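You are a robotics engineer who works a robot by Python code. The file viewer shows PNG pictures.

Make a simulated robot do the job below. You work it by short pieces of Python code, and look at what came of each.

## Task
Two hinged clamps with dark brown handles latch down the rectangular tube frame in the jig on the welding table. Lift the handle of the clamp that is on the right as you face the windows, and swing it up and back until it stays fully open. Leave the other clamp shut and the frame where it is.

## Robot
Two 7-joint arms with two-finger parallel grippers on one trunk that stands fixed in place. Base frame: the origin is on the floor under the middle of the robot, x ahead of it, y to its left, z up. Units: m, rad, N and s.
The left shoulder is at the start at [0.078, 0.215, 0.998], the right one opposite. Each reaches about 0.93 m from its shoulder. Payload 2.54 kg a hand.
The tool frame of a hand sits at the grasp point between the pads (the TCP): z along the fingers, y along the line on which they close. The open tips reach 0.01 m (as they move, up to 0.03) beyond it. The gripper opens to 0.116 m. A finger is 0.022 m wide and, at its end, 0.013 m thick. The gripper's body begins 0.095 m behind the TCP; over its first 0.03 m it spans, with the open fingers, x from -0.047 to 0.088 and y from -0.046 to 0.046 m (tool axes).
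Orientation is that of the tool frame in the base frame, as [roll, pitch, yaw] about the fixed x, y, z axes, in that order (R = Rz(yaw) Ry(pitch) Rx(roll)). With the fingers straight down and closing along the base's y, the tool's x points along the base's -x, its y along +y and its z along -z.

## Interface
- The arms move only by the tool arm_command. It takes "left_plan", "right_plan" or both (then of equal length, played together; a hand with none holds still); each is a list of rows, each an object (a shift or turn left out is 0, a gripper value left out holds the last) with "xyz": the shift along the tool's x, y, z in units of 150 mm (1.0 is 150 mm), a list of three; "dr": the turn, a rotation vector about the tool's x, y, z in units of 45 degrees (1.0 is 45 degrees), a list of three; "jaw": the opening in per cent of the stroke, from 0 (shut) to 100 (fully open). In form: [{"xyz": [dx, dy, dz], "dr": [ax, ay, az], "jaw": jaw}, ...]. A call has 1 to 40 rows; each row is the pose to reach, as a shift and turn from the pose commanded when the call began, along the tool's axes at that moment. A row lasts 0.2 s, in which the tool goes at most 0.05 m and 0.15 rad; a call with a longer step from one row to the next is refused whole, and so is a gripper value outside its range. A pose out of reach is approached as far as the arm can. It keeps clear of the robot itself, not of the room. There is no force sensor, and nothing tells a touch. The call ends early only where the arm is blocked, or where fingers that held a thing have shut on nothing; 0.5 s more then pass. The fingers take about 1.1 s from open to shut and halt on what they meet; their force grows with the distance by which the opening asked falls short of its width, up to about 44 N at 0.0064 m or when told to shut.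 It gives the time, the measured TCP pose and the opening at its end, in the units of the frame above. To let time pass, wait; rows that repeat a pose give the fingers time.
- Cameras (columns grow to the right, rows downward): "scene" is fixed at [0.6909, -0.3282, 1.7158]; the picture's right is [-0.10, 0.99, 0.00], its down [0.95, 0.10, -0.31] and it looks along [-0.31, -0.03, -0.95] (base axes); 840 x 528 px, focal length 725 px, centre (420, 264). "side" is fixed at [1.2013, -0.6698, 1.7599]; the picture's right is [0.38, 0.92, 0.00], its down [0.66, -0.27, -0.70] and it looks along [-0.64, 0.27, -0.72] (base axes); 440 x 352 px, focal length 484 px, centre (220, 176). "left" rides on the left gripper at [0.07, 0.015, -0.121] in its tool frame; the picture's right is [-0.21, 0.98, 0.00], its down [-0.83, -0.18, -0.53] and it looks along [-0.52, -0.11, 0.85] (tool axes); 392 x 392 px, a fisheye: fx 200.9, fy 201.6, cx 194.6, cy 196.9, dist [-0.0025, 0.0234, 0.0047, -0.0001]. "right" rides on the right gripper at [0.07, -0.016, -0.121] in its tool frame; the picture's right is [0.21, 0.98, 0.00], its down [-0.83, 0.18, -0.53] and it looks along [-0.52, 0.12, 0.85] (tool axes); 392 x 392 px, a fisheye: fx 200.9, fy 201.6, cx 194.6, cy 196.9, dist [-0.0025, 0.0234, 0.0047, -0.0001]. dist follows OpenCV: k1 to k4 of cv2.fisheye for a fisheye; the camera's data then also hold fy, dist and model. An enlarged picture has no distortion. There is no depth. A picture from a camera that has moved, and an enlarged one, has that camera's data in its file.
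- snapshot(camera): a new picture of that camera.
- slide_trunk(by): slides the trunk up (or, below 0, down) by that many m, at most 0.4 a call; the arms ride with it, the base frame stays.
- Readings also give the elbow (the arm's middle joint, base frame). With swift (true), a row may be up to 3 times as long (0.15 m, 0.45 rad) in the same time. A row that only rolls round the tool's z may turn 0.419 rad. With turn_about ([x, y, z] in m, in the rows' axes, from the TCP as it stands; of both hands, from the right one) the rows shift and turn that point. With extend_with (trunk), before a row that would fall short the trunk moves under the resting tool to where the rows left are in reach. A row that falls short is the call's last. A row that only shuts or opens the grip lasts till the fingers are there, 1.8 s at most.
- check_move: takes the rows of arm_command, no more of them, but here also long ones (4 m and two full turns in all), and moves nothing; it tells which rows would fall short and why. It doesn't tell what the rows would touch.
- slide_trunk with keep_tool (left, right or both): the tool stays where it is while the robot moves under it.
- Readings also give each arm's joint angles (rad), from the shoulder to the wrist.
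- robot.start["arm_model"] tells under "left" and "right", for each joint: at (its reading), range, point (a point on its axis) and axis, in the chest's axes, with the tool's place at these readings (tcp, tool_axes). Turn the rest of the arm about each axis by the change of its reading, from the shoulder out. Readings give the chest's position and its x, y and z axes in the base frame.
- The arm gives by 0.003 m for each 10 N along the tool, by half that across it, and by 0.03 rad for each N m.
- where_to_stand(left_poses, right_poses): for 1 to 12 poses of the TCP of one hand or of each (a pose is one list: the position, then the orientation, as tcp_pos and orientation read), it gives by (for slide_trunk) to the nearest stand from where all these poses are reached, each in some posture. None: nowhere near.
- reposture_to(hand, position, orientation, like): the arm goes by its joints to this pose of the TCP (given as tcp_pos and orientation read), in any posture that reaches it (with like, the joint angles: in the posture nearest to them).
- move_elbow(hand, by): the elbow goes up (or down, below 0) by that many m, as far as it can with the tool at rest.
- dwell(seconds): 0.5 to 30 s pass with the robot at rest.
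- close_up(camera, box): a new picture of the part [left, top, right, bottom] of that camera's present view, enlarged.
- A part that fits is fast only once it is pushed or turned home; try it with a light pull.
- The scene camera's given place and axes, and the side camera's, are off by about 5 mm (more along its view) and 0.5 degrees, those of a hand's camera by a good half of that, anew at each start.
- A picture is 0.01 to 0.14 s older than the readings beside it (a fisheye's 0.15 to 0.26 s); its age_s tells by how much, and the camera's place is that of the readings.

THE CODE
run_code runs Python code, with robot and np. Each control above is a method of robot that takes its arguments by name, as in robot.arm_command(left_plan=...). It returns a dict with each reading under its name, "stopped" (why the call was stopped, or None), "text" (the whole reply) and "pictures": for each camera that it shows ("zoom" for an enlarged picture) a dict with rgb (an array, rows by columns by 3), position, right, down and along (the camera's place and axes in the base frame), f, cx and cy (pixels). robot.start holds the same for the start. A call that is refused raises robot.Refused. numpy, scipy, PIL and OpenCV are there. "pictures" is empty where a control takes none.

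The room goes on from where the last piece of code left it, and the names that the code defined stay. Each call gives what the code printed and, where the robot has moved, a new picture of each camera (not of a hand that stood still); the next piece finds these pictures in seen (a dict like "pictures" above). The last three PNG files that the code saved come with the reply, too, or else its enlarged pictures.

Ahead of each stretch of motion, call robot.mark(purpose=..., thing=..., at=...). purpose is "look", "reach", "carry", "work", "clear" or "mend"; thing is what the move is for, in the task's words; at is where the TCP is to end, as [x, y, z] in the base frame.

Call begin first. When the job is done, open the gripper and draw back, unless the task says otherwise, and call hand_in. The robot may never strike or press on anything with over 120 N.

Request:
begin()

```text
The code runs in /workdir/runs/start0.
time_s: 0.0
left_tcp_pos: [0.4027, -0.0689, 1.1194]
left_orientation: [-3.139, -0.001, -3.141]
left_finger_gap: 0.1159
left_joint angles: [2.283, 0.134, -1.403, 1.375, -0.89, 1.909, -1.714]
left_elbow: [0.3423, 0.2429, 1.2284]
right_tcp_pos: [0.2919, -0.3824, 1.0418]
right_orientation: [3.141, -0.001, 3.141]
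right_finger_gap: 0.1165
right_joint angles: [0.546, 2.059, 0.101, 2.059, 2.307, -1.913, 0.506]
right_elbow: [0.0097, -0.5223, 1.1501]
trunk travel left (down, up): [-0.235, 0.054]
chest position: [0.0478, -0.0001, 0.9969]
chest axes: [[1.0, 0.0004, 0.0], [-0.0004, 1.0, 0.0], [0.0, 0.0, 1.0]]
at 0 s; pictures: scene, right, left, side
```

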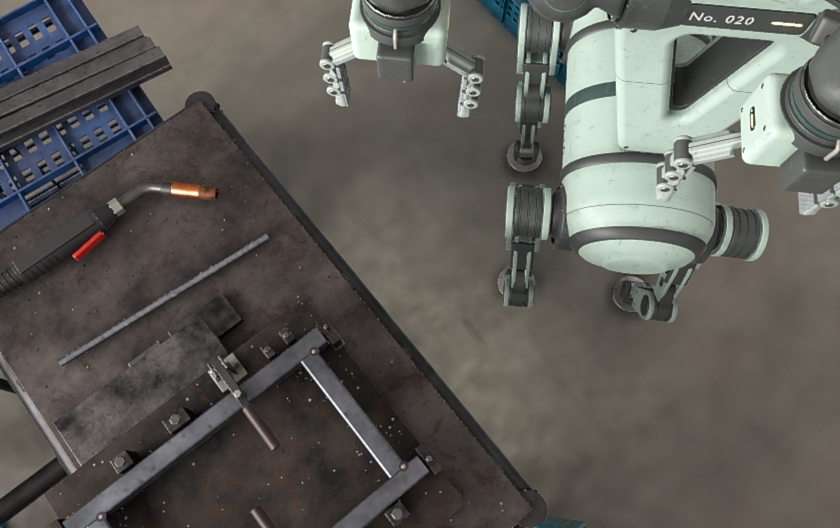

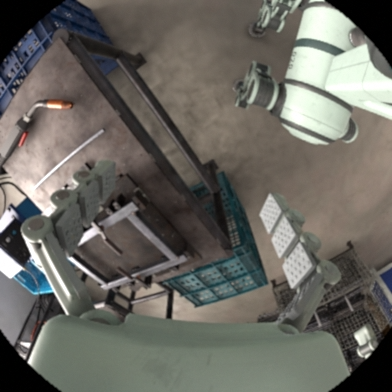

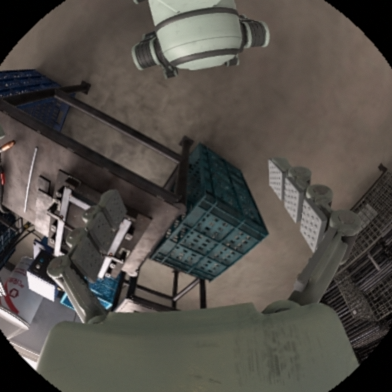

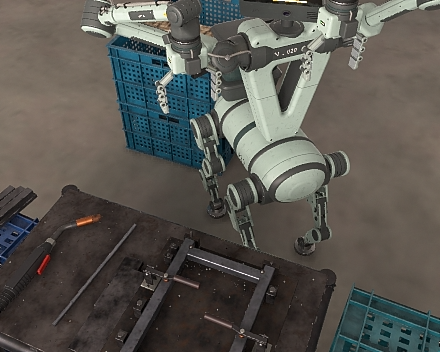

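```python
from PIL import Image
import json
s=robot.start
print(s.keys())
print(s['text'])
print(s['arm_model'])
for k,p in s['pictures'].items():
    print(k,{a:(b if a!='rgb' else b.shape) for a,b in p.items()})
for c in ['left','right']:
    Image.fromarray(s['pictures'][c]['rgb']).resize((1176,1176),Image.LANCZOS).save(c+'.png')
Image.fromarray(s['pictures']['side']['rgb']).resize((1320,1056),Image.LANCZOS).save('side.png')
```

```text
dict_keys(['stopped', 'text', 'time_s', 'left_tcp_pos', 'left_orientation', 'left_finger_gap', 'left_joint angles', 'left_elbow', 'right_tcp_pos', 'right_orientation', 'right_finger_gap', 'right_joint angles', 'right_elbow', 'trunk travel left (down, up)', 'chest position', 'chest axes', 'pictures', 'arm_model'])
time_s: 0.0
left_tcp_pos: [0.4027, -0.0689, 1.1194]
left_orientation: [-3.139, -0.001, -3.141]
left_finger_gap: 0.1159
left_joint angles: [2.283, 0.134, -1.403, 1.375, -0.89, 1.909, -1.714]
left_elbow: [0.3423, 0.2429, 1.2284]
right_tcp_pos: [0.2919, -0.3824, 1.0418]
right_orientation: [3.141, -0.001, 3.141]
right_finger_gap: 0.1165
right_joint angles: [0.546, 2.059, 0.101, 2.059, 2.307, -1.913, 0.506]
right_elbow: [0.0097, -0.5223, 1.1501]
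trunk travel left (down, up): [-0.235, 0.054]
chest position: [0.0478, -0.0001, 0.9969]
chest axes: [[1.0, 0.0004, 0.0], [-0.0004, 1.0, 0.0], [0.0, 0.0, 1.0]]
{'left': {'at': [2.28219, 0.13439, -1.40359, 1.37602, -0.88959, 1.90922, -1.71444], 'range': [[-1.15192, 2.96706], [-0.40143, 2.56563], [-2.56563, 2.56563], [0.03491, 2.51327], [-2.86234, 2.86234], [-2.00713, 2.00713], [-3.00197, 3.00197]], 'point': [[0.03, 0.1506, 0.0], [0.03, 0.215, 0.0], [0.1088, 0.2291, 0.0679], [0.2926, 0.2423, 0.2307], [0.3222, 0.1473, 0.2789], [0.3538, -0.0684, 0.356], [0.3538, -0.0685, 0.301]], 'axis': [[0.0, -1.0, 0.0], [-0.6529, 0.0, 0.7575], [-0.7506, -0.134, -0.647], [0.6607, -0.165, -0.7323], [-0.1368, 0.9327, -0.3336], [0.9894, 0.1451, 0.0], [-0.0002, 0.0016, 1.0]], 'slides': [False, False, False, False, False, False, False], 'tcp': [0.3539, -0.0688, 0.121], 'tool_axes': [[-1.0, -0.002, -0.0002], [-0.002, 1.0, -0.0016], [0.0002, -0.0016, -1.0]]}, 'right': {'at': [0.54664, 2.05914, 0.10158, 2.05931, 2.3075, -1.91271, 0.50667], 'range': [[-1.15192, 2.96706], [-0.40143, 2.56563], [-2.56563, 2.56563], [0.03491, 2.51327], [-2.86234, 2.86234], [-2.00713, 2.00713], [-3.00197, 3.00197]], 'point': [[0.03, -0.1506, 0.0], [0.03, -0.215, 0.0], [0.0044, -0.3077, 0.0421], [-0.0393, -0.5231, 0.1521], [0.0536, -0.4886, 0.2014], [0.2441, -0.3831, 0.279], [0.2441, -0.3831, 0.224]], 'axis': [[0.0, -1.0, 0.0], [-0.8543, 0.0, -0.5198], [-0.2438, -0.8831, 0.4008], [-0.5432, 0.4667, 0.6979], [0.8239, 0.4564, 0.336], [0.4848, -0.8746, -0.0005], [0.0004, 0.0008, -1.0]], 'slides': [False, False, False, False, False, False, False], 'tcp': [0.2442, -0.3829, 0.0441], 'tool_axes': [[-1.0, 0.0007, -0.0004], [0.0007, 1.0, 0.0008], [0.0004, 0.0008, -1.0]]}}
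scene {'position': array([ 0.6909, -0.3282,  1.7158]), 'right': array([-0.105 ,  0.9945,  0.    ]), 'down': array([ 0.946 ,  0.0999, -0.3085]), 'along': array([-0.3068, -0.0324, -0.9512]), 'f': 725.3, 'cx': 420.0, 'cy': 264.0, 'age_s': 0.02, 'rgb': (528, 840, 3)}
right {'position': array([ 0.2211, -0.3982,  1.1637]), 'right': array([-0.2143,  0.9768,  0.0012]), 'down': array([0.8261, 0.1805, 0.5339]), 'along': array([ 0.5213,  0.1154, -0.8455]), 'f': 200.9, 'cx': 194.6, 'cy': 196.9, 'fy': 201.6, 'dist': array([-0.0025,  0.0234,  0.0047, -0.0001]), 'model': 'fisheye', 'age_s': 0.193, 'rgb': (392, 392, 3)}
left {'position': array([ 0.3326, -0.0523,  1.239 ]), 'right': array([ 2.114e-01,  9.774e-01, -8.000e-04]), 'down': array([ 0.8267, -0.1783,  0.5337]), 'along': array([ 0.5215, -0.1136, -0.8457]), 'f': 200.9, 'cx': 194.6, 'cy': 196.9, 'fy': 201.6, 'dist': array([-0.0025,  0.0234,  0.0047, -0.0001]), 'model': 'fisheye', 'age_s': 0.253, 'rgb': (392, 392, 3)}
side {'position': array([ 1.2013, -0.6698,  1.7599]), 'right': array([0.3814, 0.9244, 0.    ]), 'down': array([ 0.6622, -0.2733, -0.6977]), 'along': array([-0.6449,  0.2661, -0.7164]), 'f': 483.6, 'cx': 220.0, 'cy': 176.0, 'age_s': 0.039, 'rgb': (352, 440, 3)}
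at 0 s; pictures: left.png, right.png, side.png
```

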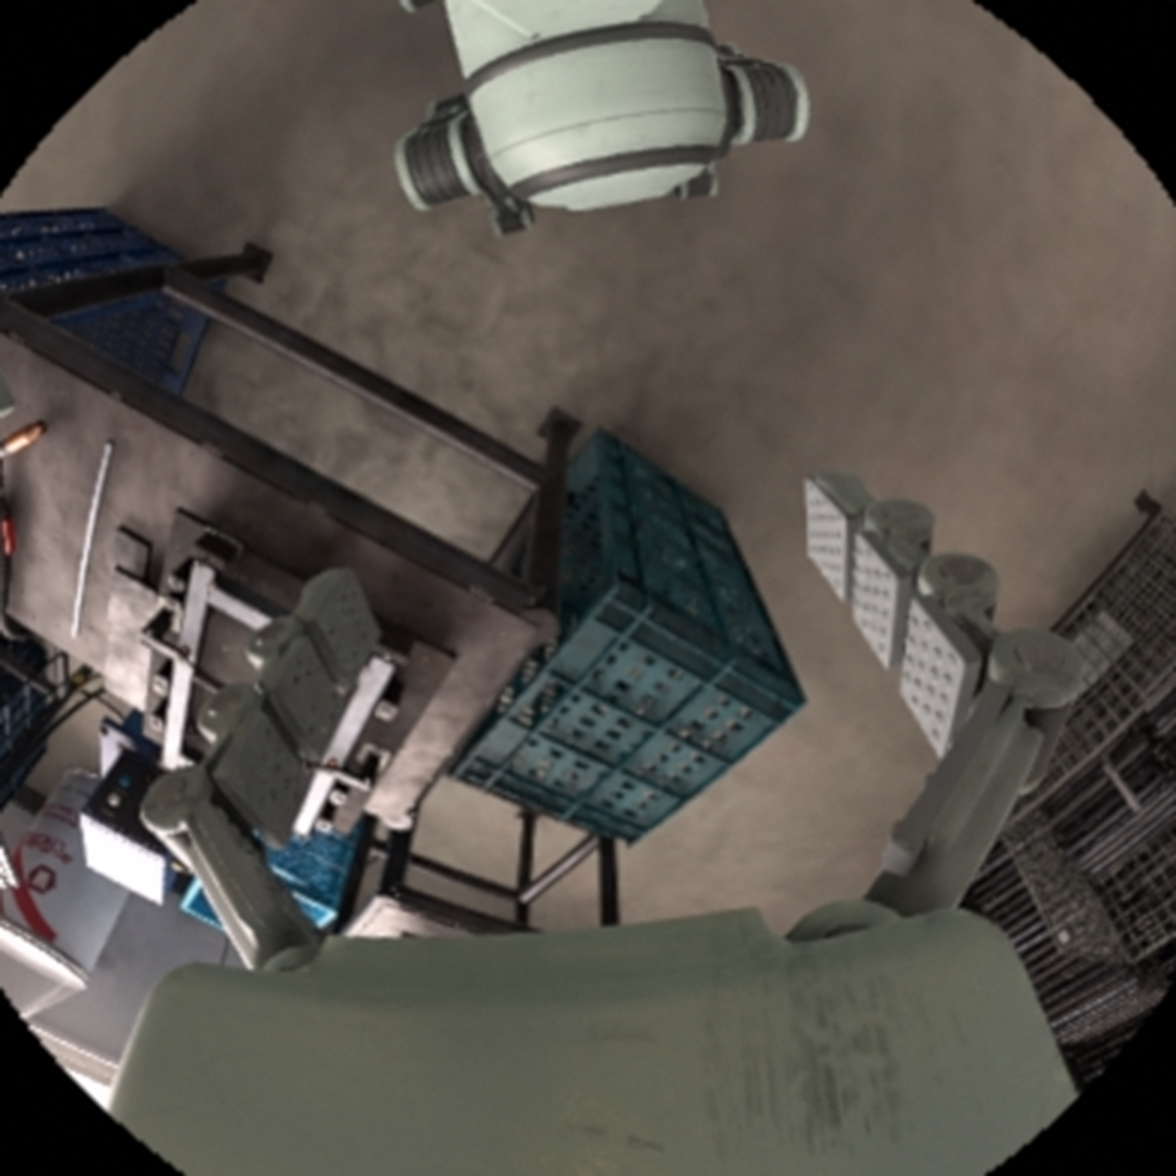

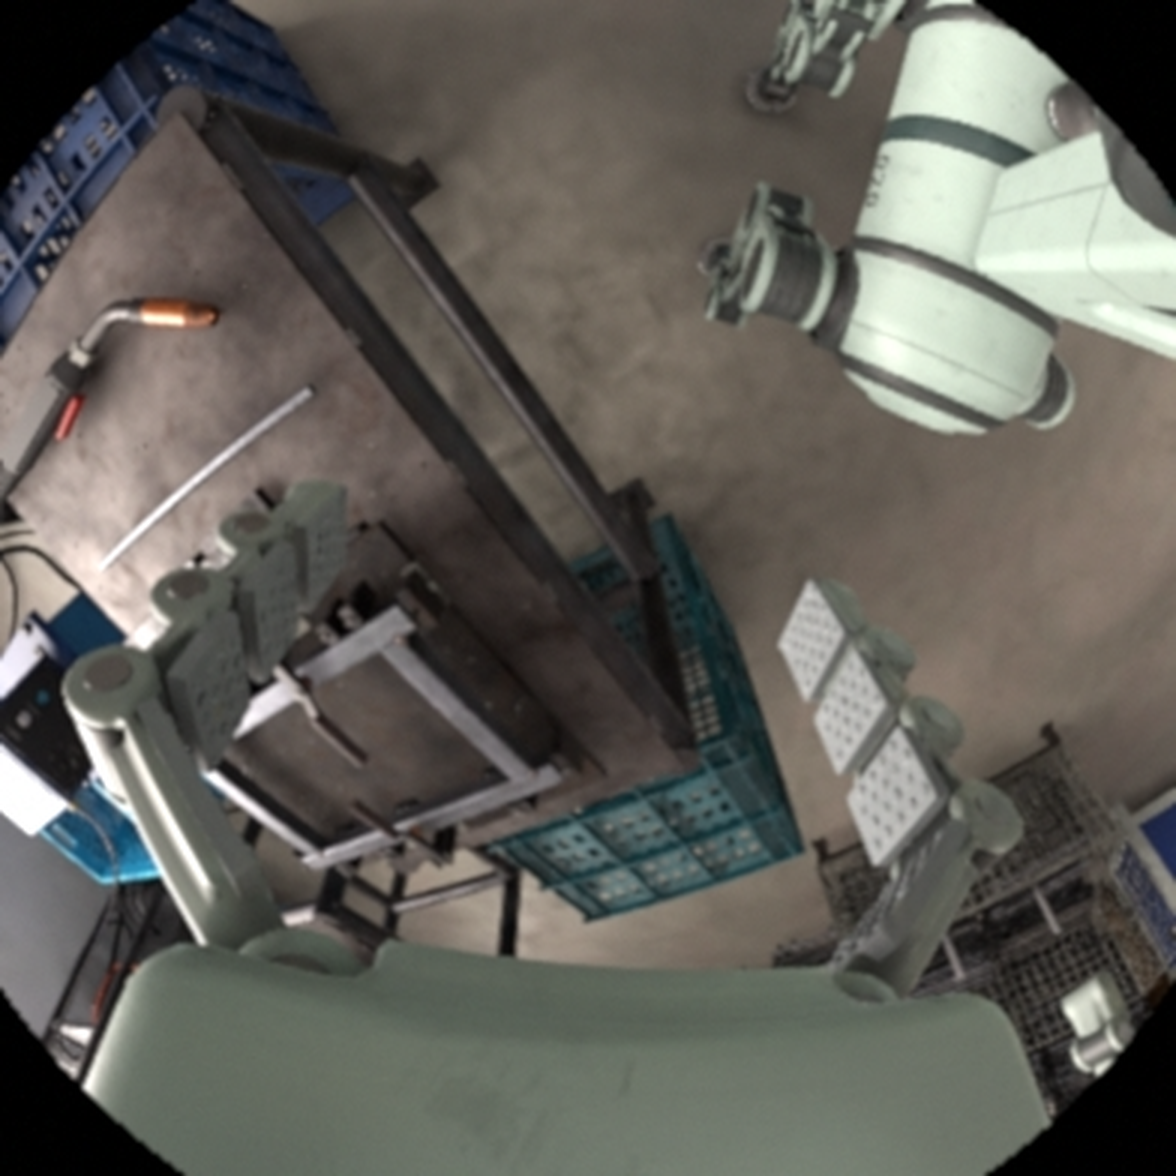

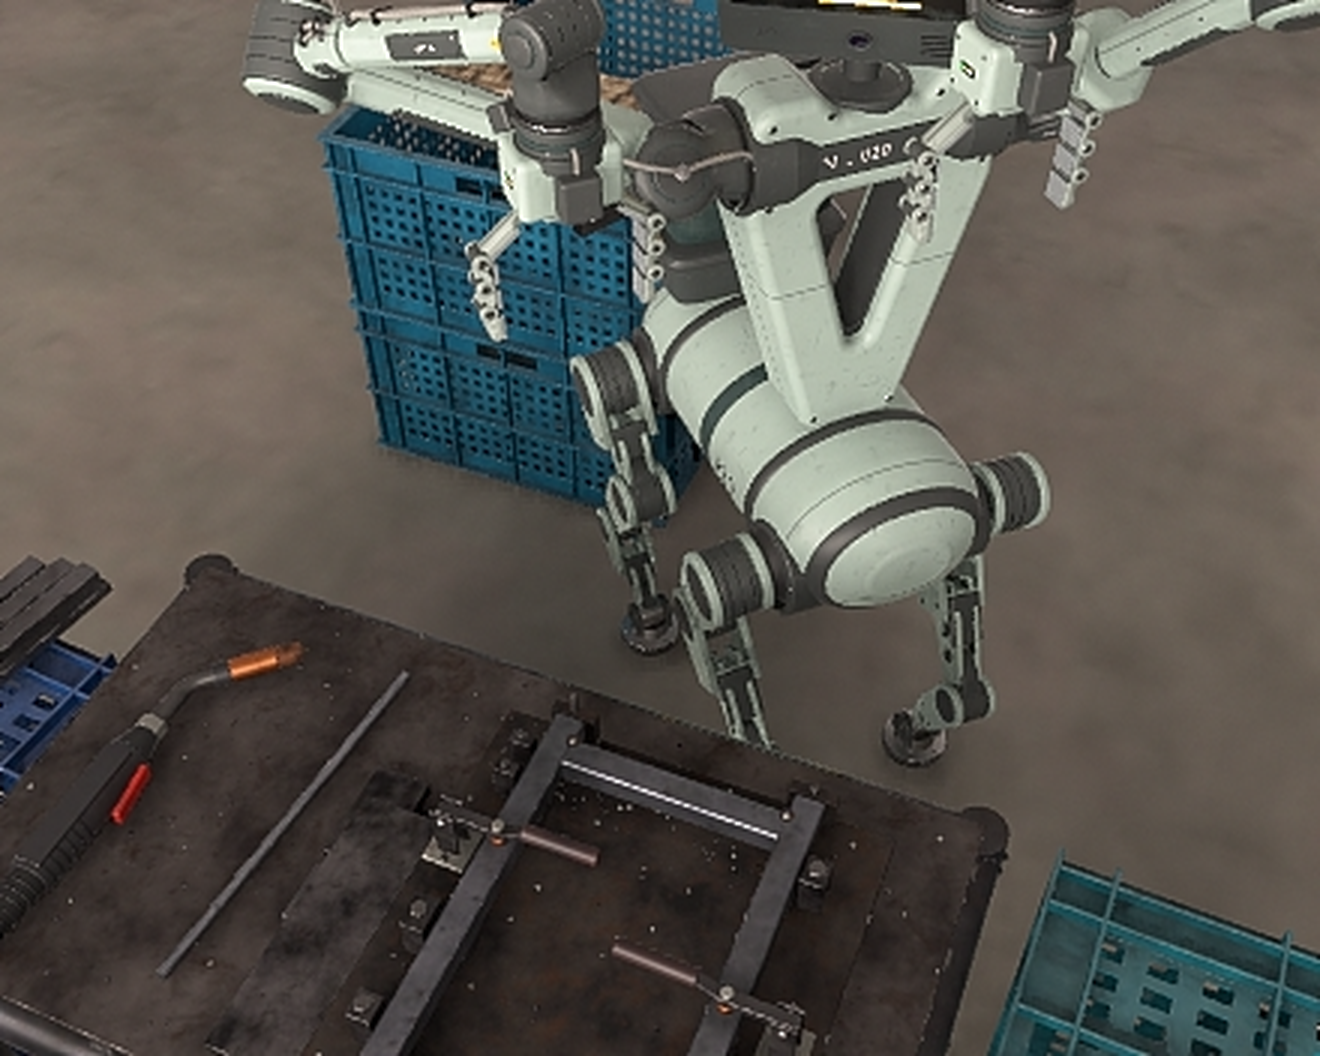

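```python
Z={}
def cu(name,cam,box):
    r=robot.close_up(camera=cam,box=box)
    p=r['pictures']['zoom']; Z[name]=p
    Image.fromarray(p['rgb']).save(name+'.png')
    print(name,{a:(b if a!='rgb' else b.shape) for a,b in p.items()})
    return p
cu('l1','left',[0,270,110,380])
cu('r1','right',[0,270,110,380])
cu('r2','right',[282,250,392,380])
```

```text
l1 {'position': array([ 0.3326, -0.0523,  1.239 ]), 'right': array([ 2.114e-01,  9.774e-01, -8.000e-04]), 'down': array([ 0.8267, -0.1783,  0.5337]), 'along': array([ 0.5215, -0.1136, -0.8457]), 'f': 225.3, 'cx': 482.9, 'cy': -91.3, 'age_s': 0.253, 'rgb': (392, 392, 3)}
r1 {'position': array([ 0.2211, -0.3982,  1.1637]), 'right': array([-0.2143,  0.9768,  0.0012]), 'down': array([0.8261, 0.1805, 0.5339]), 'along': array([ 0.5213,  0.1154, -0.8455]), 'f': 225.3, 'cx': 482.9, 'cy': -91.3, 'age_s': 0.193, 'rgb': (392, 392, 3)}
r2 {'position': array([ 0.2211, -0.3982,  1.1637]), 'right': array([-0.2143,  0.9768,  0.0012]), 'down': array([0.8261, 0.1805, 0.5339]), 'along': array([ 0.5213,  0.1154, -0.8455]), 'f': 211.2, 'cx': -61.1, 'cy': -61.1, 'age_s': 0.193, 'rgb': (392, 392, 3)}
at 0 s; pictures: l1.png, r1.png, r2.png
```

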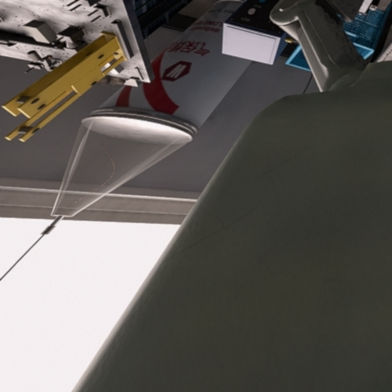

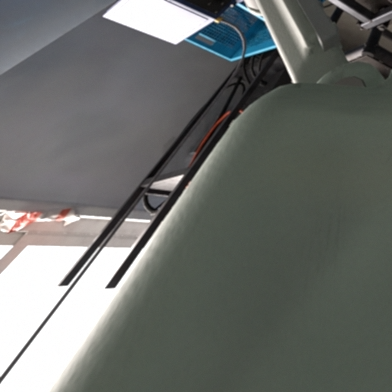

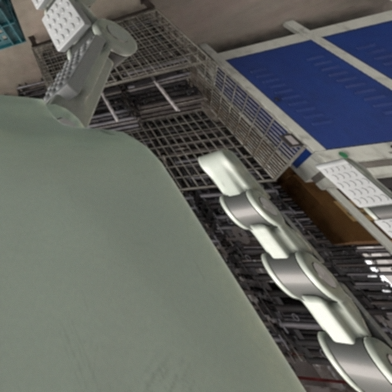

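```python
def ray(p,u,v):
    if p.get('model')=='fisheye':
        import cv2
        K=np.array([[p['f'],0,p['cx']],[0,p['fy'],p['cy']],[0,0,1]])
        x,y=cv2.fisheye.undistortPoints(np.array([[[u,v]]],float),K,np.array(p['dist']))[0,0]
    else:
        x,y=(u-p['cx'])/p['f'],(v-p['cy'])/p['f']
    d=p['along']+x*p['right']+y*p['down']
    return d/np.linalg.norm(d)
for n,a,b in [('l1',(0,218),(178,224)),('l1',(0,177),(200,190)),('r1',(25,245),(130,247))]:
    r1,r2=ray(Z[n],*a),ray(Z[n],*b)
    d=np.cross(np.cross(r1,r2),[0,0,1]); d/=np.linalg.norm(d)
    print(n,r1,r2,d,np.degrees(np.arctan2(r1[1],r1[0])),np.degrees(np.arctan2(r2[1],r2[0])))
cu('l2','left',[0,300,60,392])
cu('l3','left',[0,200,60,330])
cu('l4','left',[332,300,392,392])
cu('r3','right',[0,0,80,80])
cu('r4','right',[312,0,392,80])
cu('l5','left',[312,0,392,80])
cu('r5','right',[0,100,70,290])
cu('l6','left',[322,100,392,290])
im=np.vstack([np.hstack([Z[n]['rgb'] for n in ['l2','l3','l4','r3']]),np.hstack([Z[n]['rgb'] for n in ['r4','l5','r5','l6']])])
import os
for n in Z: os.remove(n+'.png')
Image.fromarray(im).save('m.png')
```

```text
l1 [ 0.44000417 -0.89707298 -0.04069887] [ 0.63616332 -0.77026145 -0.04464889] [-0.58296124 -0.81249997  0.        ] -63.87257085117472 -50.44650550472886
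l1 [ 0.39759357 -0.91417973 -0.07870694] [ 0.63344827 -0.76879985 -0.08769307] [-0.60638997 -0.79516741  0.        ] -66.49489227041663 -50.513377793560174
r1 [ 0.80723474 -0.58993108 -0.01879871] [ 0.87781451 -0.47861869 -0.01912666] [-0.4213466  -0.90689969  0.        ] -36.15951654523554 -28.600940040986043
l2 {'position': array([ 0.3326, -0.0523,  1.239 ]), 'right': array([ 2.114e-01,  9.774e-01, -8.000e-04]), 'down': array([ 0.8267, -0.1783,  0.5337]), 'along': array([ 0.5215, -0.1136, -0.8457]), 'f': 265.5, 'cx': 569.1, 'cy': -177.5, 'age_s': 0.253, 'rgb': (392, 392, 3)}
l3 {'position': array([ 0.3326, -0.0523,  1.239 ]), 'right': array([ 2.114e-01,  9.774e-01, -8.000e-04]), 'down': array([ 0.8267, -0.1783,  0.5337]), 'along': array([ 0.5215, -0.1136, -0.8457]), 'f': 184.4, 'cx': 395.1, 'cy': -3.6, 'age_s': 0.253, 'rgb': (392, 392, 3)}
l4 {'position': array([ 0.3326, -0.0523,  1.239 ]), 'right': array([ 2.114e-01,  9.774e-01, -8.000e-04]), 'down': array([ 0.8267, -0.1783,  0.5337]), 'along': array([ 0.5215, -0.1136, -0.8457]), 'f': 266.5, 'cx': -179.7, 'cy': -179.7, 'age_s': 0.253, 'rgb': (392, 392, 3)}
r3 {'position': array([ 0.2211, -0.3982,  1.1637]), 'right': array([-0.2143,  0.9768,  0.0012]), 'down': array([0.8261, 0.1805, 0.5339]), 'along': array([ 0.5213,  0.1154, -0.8455]), 'f': 277.2, 'cx': 594.2, 'cy': 594.2, 'age_s': 0.193, 'rgb': (392, 392, 3)}
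r4 {'position': array([ 0.2211, -0.3982,  1.1637]), 'right': array([-0.2143,  0.9768,  0.0012]), 'down': array([0.8261, 0.1805, 0.5339]), 'along': array([ 0.5213,  0.1154, -0.8455]), 'f': 280.6, 'cx': -209.9, 'cy': 601.5, 'age_s': 0.193, 'rgb': (392, 392, 3)}
l5 {'position': array([ 0.3326, -0.0523,  1.239 ]), 'right': array([ 2.114e-01,  9.774e-01, -8.000e-04]), 'down': array([ 0.8267, -0.1783,  0.5337]), 'along': array([ 0.5215, -0.1136, -0.8457]), 'f': 280.6, 'cx': -209.9, 'cy': 601.5, 'age_s': 0.253, 'rgb': (392, 392, 3)}
r5 {'position': array([ 0.2211, -0.3982,  1.1637]), 'right': array([-0.2143,  0.9768,  0.0012]), 'down': array([0.8261, 0.1805, 0.5339]), 'along': array([ 0.5213,  0.1154, -0.8455]), 'f': 260.3, 'cx': 490.7, 'cy': 200.6, 'age_s': 0.193, 'rgb': (392, 392, 3)}
l6 {'position': array([ 0.3326, -0.0523,  1.239 ]), 'right': array([ 2.114e-01,  9.774e-01, -8.000e-04]), 'down': array([ 0.8267, -0.1783,  0.5337]), 'along': array([ 0.5215, -0.1136, -0.8457]), 'f': 256.8, 'cx': -103.5, 'cy': 200.5, 'age_s': 0.253, 'rgb': (392, 392, 3)}
at 0 s; pictures: m.png
```

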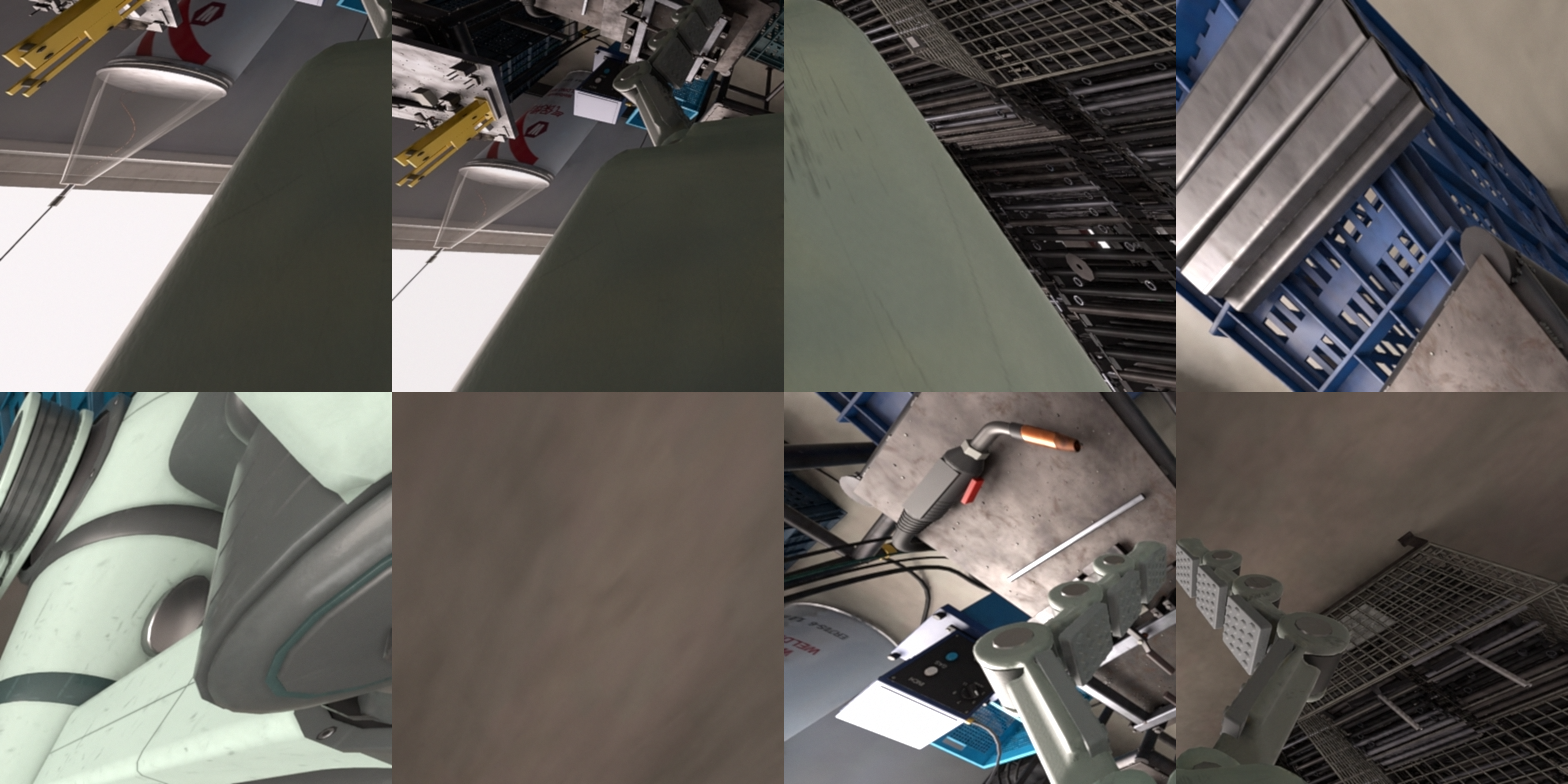

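```python
cu('s1','scene',[165,340,325,460])
cu('d1','side',[130,248,210,312])
cu('r6','right',[75,205,135,265])
Image.fromarray(Z['d1']['rgb']).resize((1320,1056),Image.LANCZOS).save('d1.png')
Image.fromarray(Z['s1']['rgb']).resize((1680,1056),Image.LANCZOS).save('s1.png')
Image.fromarray(Z['r6']['rgb']).resize((1176,1176),Image.LANCZOS).save('r6.png')
```

```text
s1 {'position': array([ 0.6909, -0.3282,  1.7158]), 'right': array([-0.105 ,  0.9945,  0.    ]), 'down': array([ 0.946 ,  0.0999, -0.3085]), 'along': array([-0.3068, -0.0324, -0.9512]), 'f': 3191.5, 'cx': 1190.0, 'cy': -334.4, 'age_s': 0.02, 'rgb': (528, 840, 3)}
d1 {'position': array([ 1.2013, -0.6698,  1.7599]), 'right': array([0.3814, 0.9244, 0.    ]), 'down': array([ 0.6622, -0.2733, -0.6977]), 'along': array([-0.6449,  0.2661, -0.7164]), 'f': 2659.6, 'cx': 495.0, 'cy': -396.0, 'age_s': 0.039, 'rgb': (352, 440, 3)}
r6 {'position': array([ 0.2211, -0.3982,  1.1637]), 'right': array([-0.2143,  0.9768,  0.0012]), 'down': array([0.8261, 0.1805, 0.5339]), 'along': array([ 0.5213,  0.1154, -0.8455]), 'f': 981.8, 'cx': 692.1, 'cy': -21.3, 'age_s': 0.193, 'rgb': (392, 392, 3)}
at 0 s; pictures: d1.png, s1.png, r6.png
```

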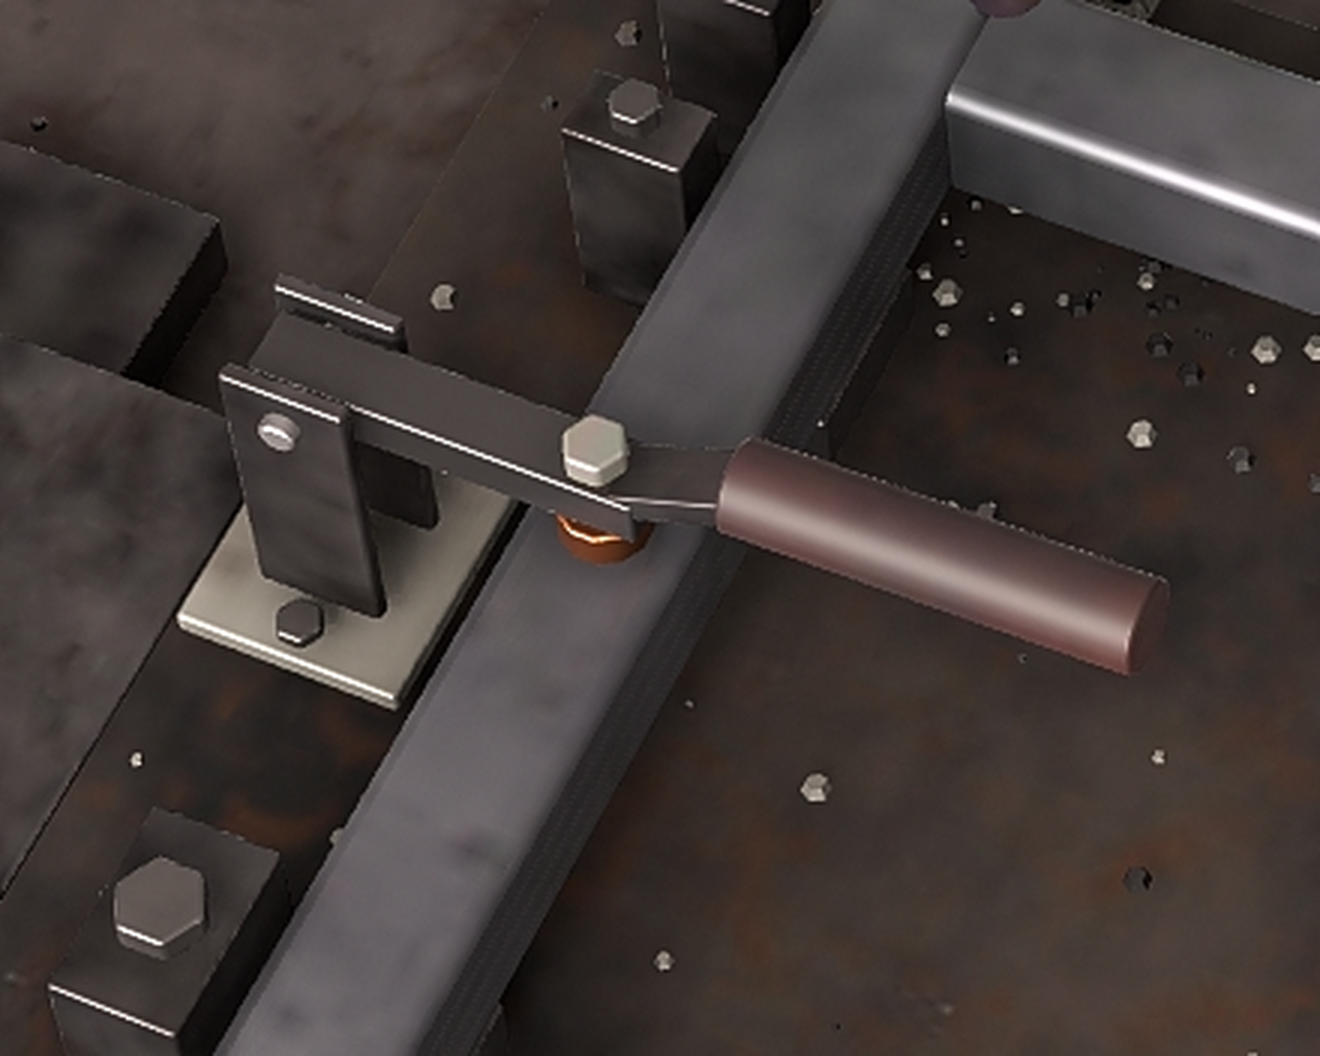

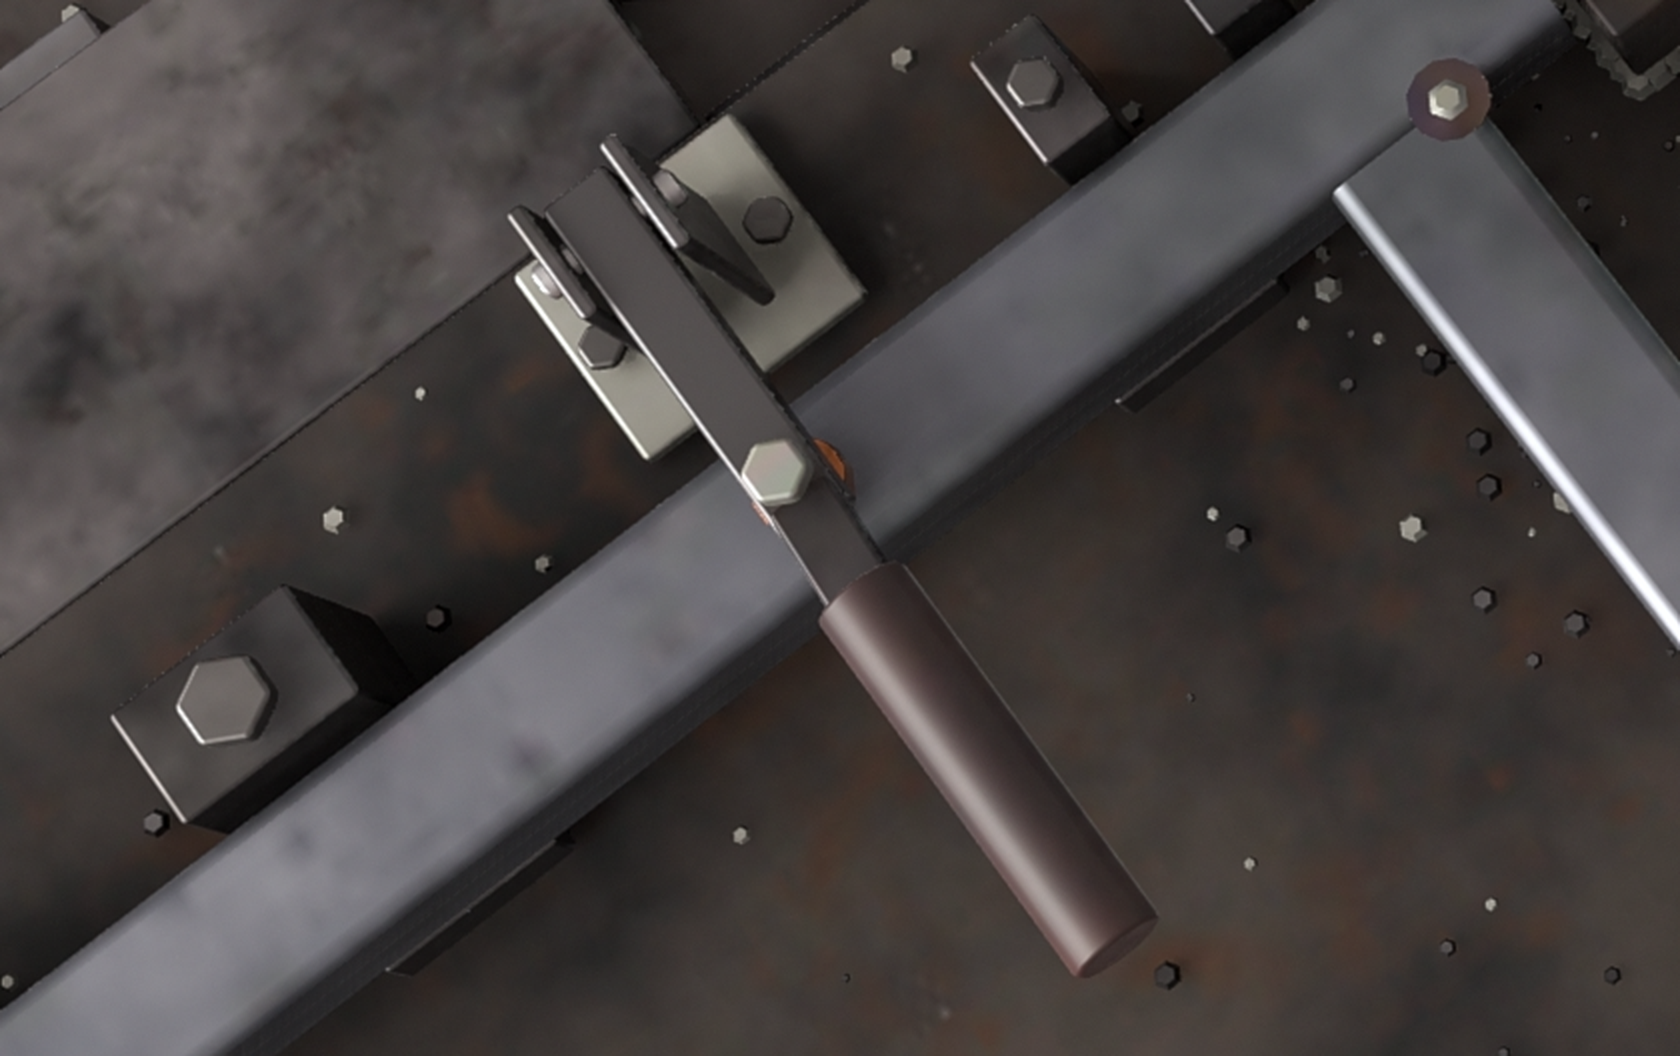

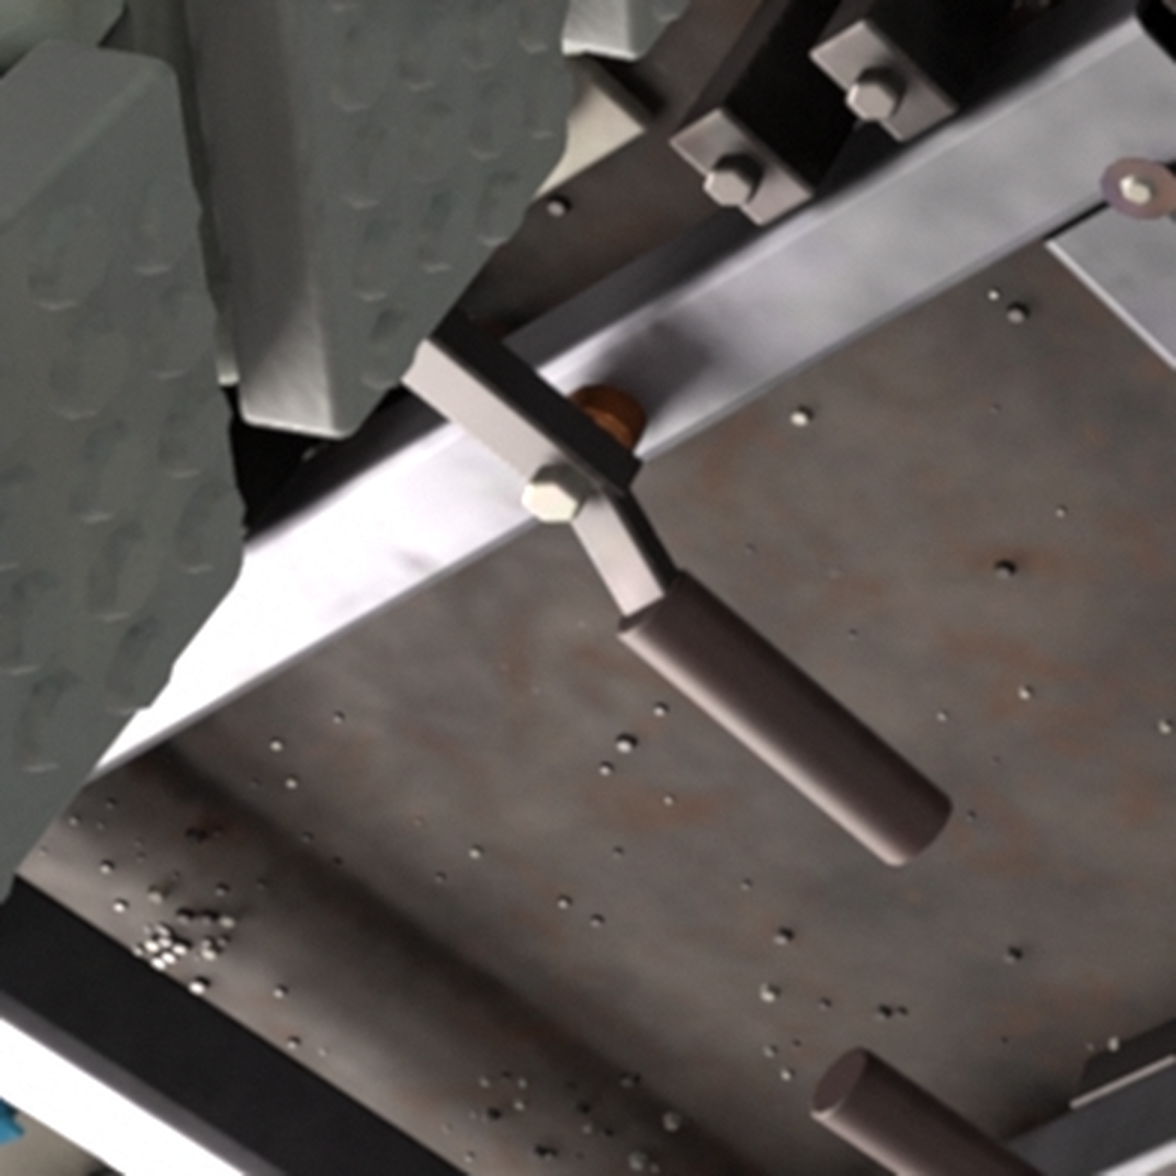

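```python
SC={'s1':2,'d1':3,'r6':3}
def proj(p,X):
    d=np.array(X)-p['position']
    return np.array([p['cx']+p['f']*(d@p['right'])/(d@p['along']),p['cy']+p['f']*(d@p['down'])/(d@p['along'])])
def tri(obs):
    A=np.zeros((3,3));b=np.zeros(3);L=[]
    for n,(u,v) in obs.items():
        p=Z[n];d=ray(p,u/SC[n],v/SC[n]);M=np.eye(3)-np.outer(d,d);A+=M;b+=M@p['position'];L.append((M,p['position']))
    X=np.linalg.solve(A,b)
    return X,[round(1000*np.linalg.norm(M@(X-o)),1) for M,o in L]
pts={
'bolt':{'s1':(775,471),'d1':(594,444),'r6':(551,497)},
'hend':{'s1':(1118,947),'d1':(1148,626),'r6':(922,833)},
'hstart':{'s1':(862,592),'d1':(738,484),'r6':(652,603)},
'pin_far':{'s1':(543,283),'d1':(276,433)},
'bolt2':{'s1':(1031,81),'d1':(634,100),'r6':(728,186)},
'corner':{'s1':(1338,190),'d1':(948,96),'r6':(1048,243)},
'sp1':{'s1':(903,58),'d1':(443,296),'r6':(558,204)},
'sp2':{'s1':(1411,528),'d1':(1141,433)},
'sp3':{'s1':(740,835),'d1':(816,787)},
'basecorner':{'s1':(648,458),'d1':(396,700)},
'cheek1':{'s1':(510,215),'d1':(221,376)},
'cheek2':{'s1':(584,315),'d1':(340,417)},
'cheek3':{'s1':(603,146),'d1':(277,288)},
'cheek4':{'s1':(678,245),'d1':(395,329)},
}
np.set_printoptions(precision=4,suppress=True)
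for k,o in pts.items(): print(k,*tri(o))
cu('l7','left',[35,190,85,240])
Image.fromarray(Z['l7']['rgb']).resize((1176,1176),Image.LANCZOS).save('l7.png')
cu('s2','scene',[0,200,420,528])
cu('d2','side',[90,220,300,352])
Image.fromarray(Z['d2']['rgb']).resize((1320,1056),Image.LANCZOS).save('d2.png')
Image.fromarray(Z['s2']['rgb']).resize((1680,1056),Image.LANCZOS).save('s2.png')
```

```text
bolt [ 0.5919 -0.5604  0.8165] [np.float64(4.2), np.float64(8.6), np.float64(4.6)]
hend [ 0.6516 -0.5008  0.8223] [np.float64(4.3), np.float64(8.2), np.float64(4.1)]
hstart [ 0.6079 -0.5443  0.8203] [np.float64(4.3), np.float64(8.3), np.float64(4.2)]
pin_far [ 0.5724 -0.5968  0.817 ] [np.float64(6.0), np.float64(6.0)]
bolt2 [ 0.5319 -0.5361  0.8058] [np.float64(4.8), np.float64(8.9), np.float64(4.4)]
corner [ 0.5416 -0.4915  0.7951] [np.float64(4.9), np.float64(8.5), np.float64(3.8)]
sp1 [ 0.5394 -0.5634  0.7977] [np.float64(11.2), np.float64(10.1), np.float64(5.9)]
sp2 [ 0.5882 -0.4774  0.7685] [np.float64(6.4), np.float64(6.4)]
sp3 [ 0.6481 -0.5504  0.8162] [np.float64(12.1), np.float64(12.1)]
basecorner [ 0.5902 -0.5902  0.7706] [np.float64(6.5), np.float64(6.5)]
cheek1 [ 0.5642 -0.6016  0.8223] [np.float64(6.0), np.float64(6.0)]
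cheek2 [ 0.577  -0.5884  0.8226] [np.float64(6.1), np.float64(6.1)]
cheek3 [ 0.5532 -0.5904  0.8223] [np.float64(6.1), np.float64(6.1)]
cheek4 [ 0.5659 -0.5773  0.8222] [np.float64(6.1), np.float64(6.1)]
l7 {'position': array([ 0.3326, -0.0523,  1.239 ]), 'right': array([ 0.2114,  0.9774, -0.0008]), 'down': array([ 0.8267, -0.1783,  0.5337]), 'along': array([ 0.5215, -0.1136, -0.8457]), 'f': 940.2, 'cx': 961.7, 'cy': 86.7, 'age_s': 0.253, 'rgb': (392, 392, 3)}
s2 {'position': array([ 0.6909, -0.3282,  1.7158]), 'right': array([-0.105 ,  0.9945,  0.    ]), 'down': array([ 0.946 ,  0.0999, -0.3085]), 'along': array([-0.3068, -0.0324, -0.9512]), 'f': 1167.6, 'cx': 676.1, 'cy': 103.0, 'age_s': 0.02, 'rgb': (528, 840, 3)}
d2 {'position': array([ 1.2013, -0.6698,  1.7599]), 'right': array([0.3814, 0.9244, 0.    ]), 'down': array([ 0.6622, -0.2733, -0.6977]), 'along': array([-0.6449,  0.2661, -0.7164]), 'f': 1013.2, 'cx': 272.4, 'cy': -16.8, 'age_s': 0.039, 'rgb': (352, 440, 3)}
at 0 s; pictures: l7.png, d2.png, s2.png
```

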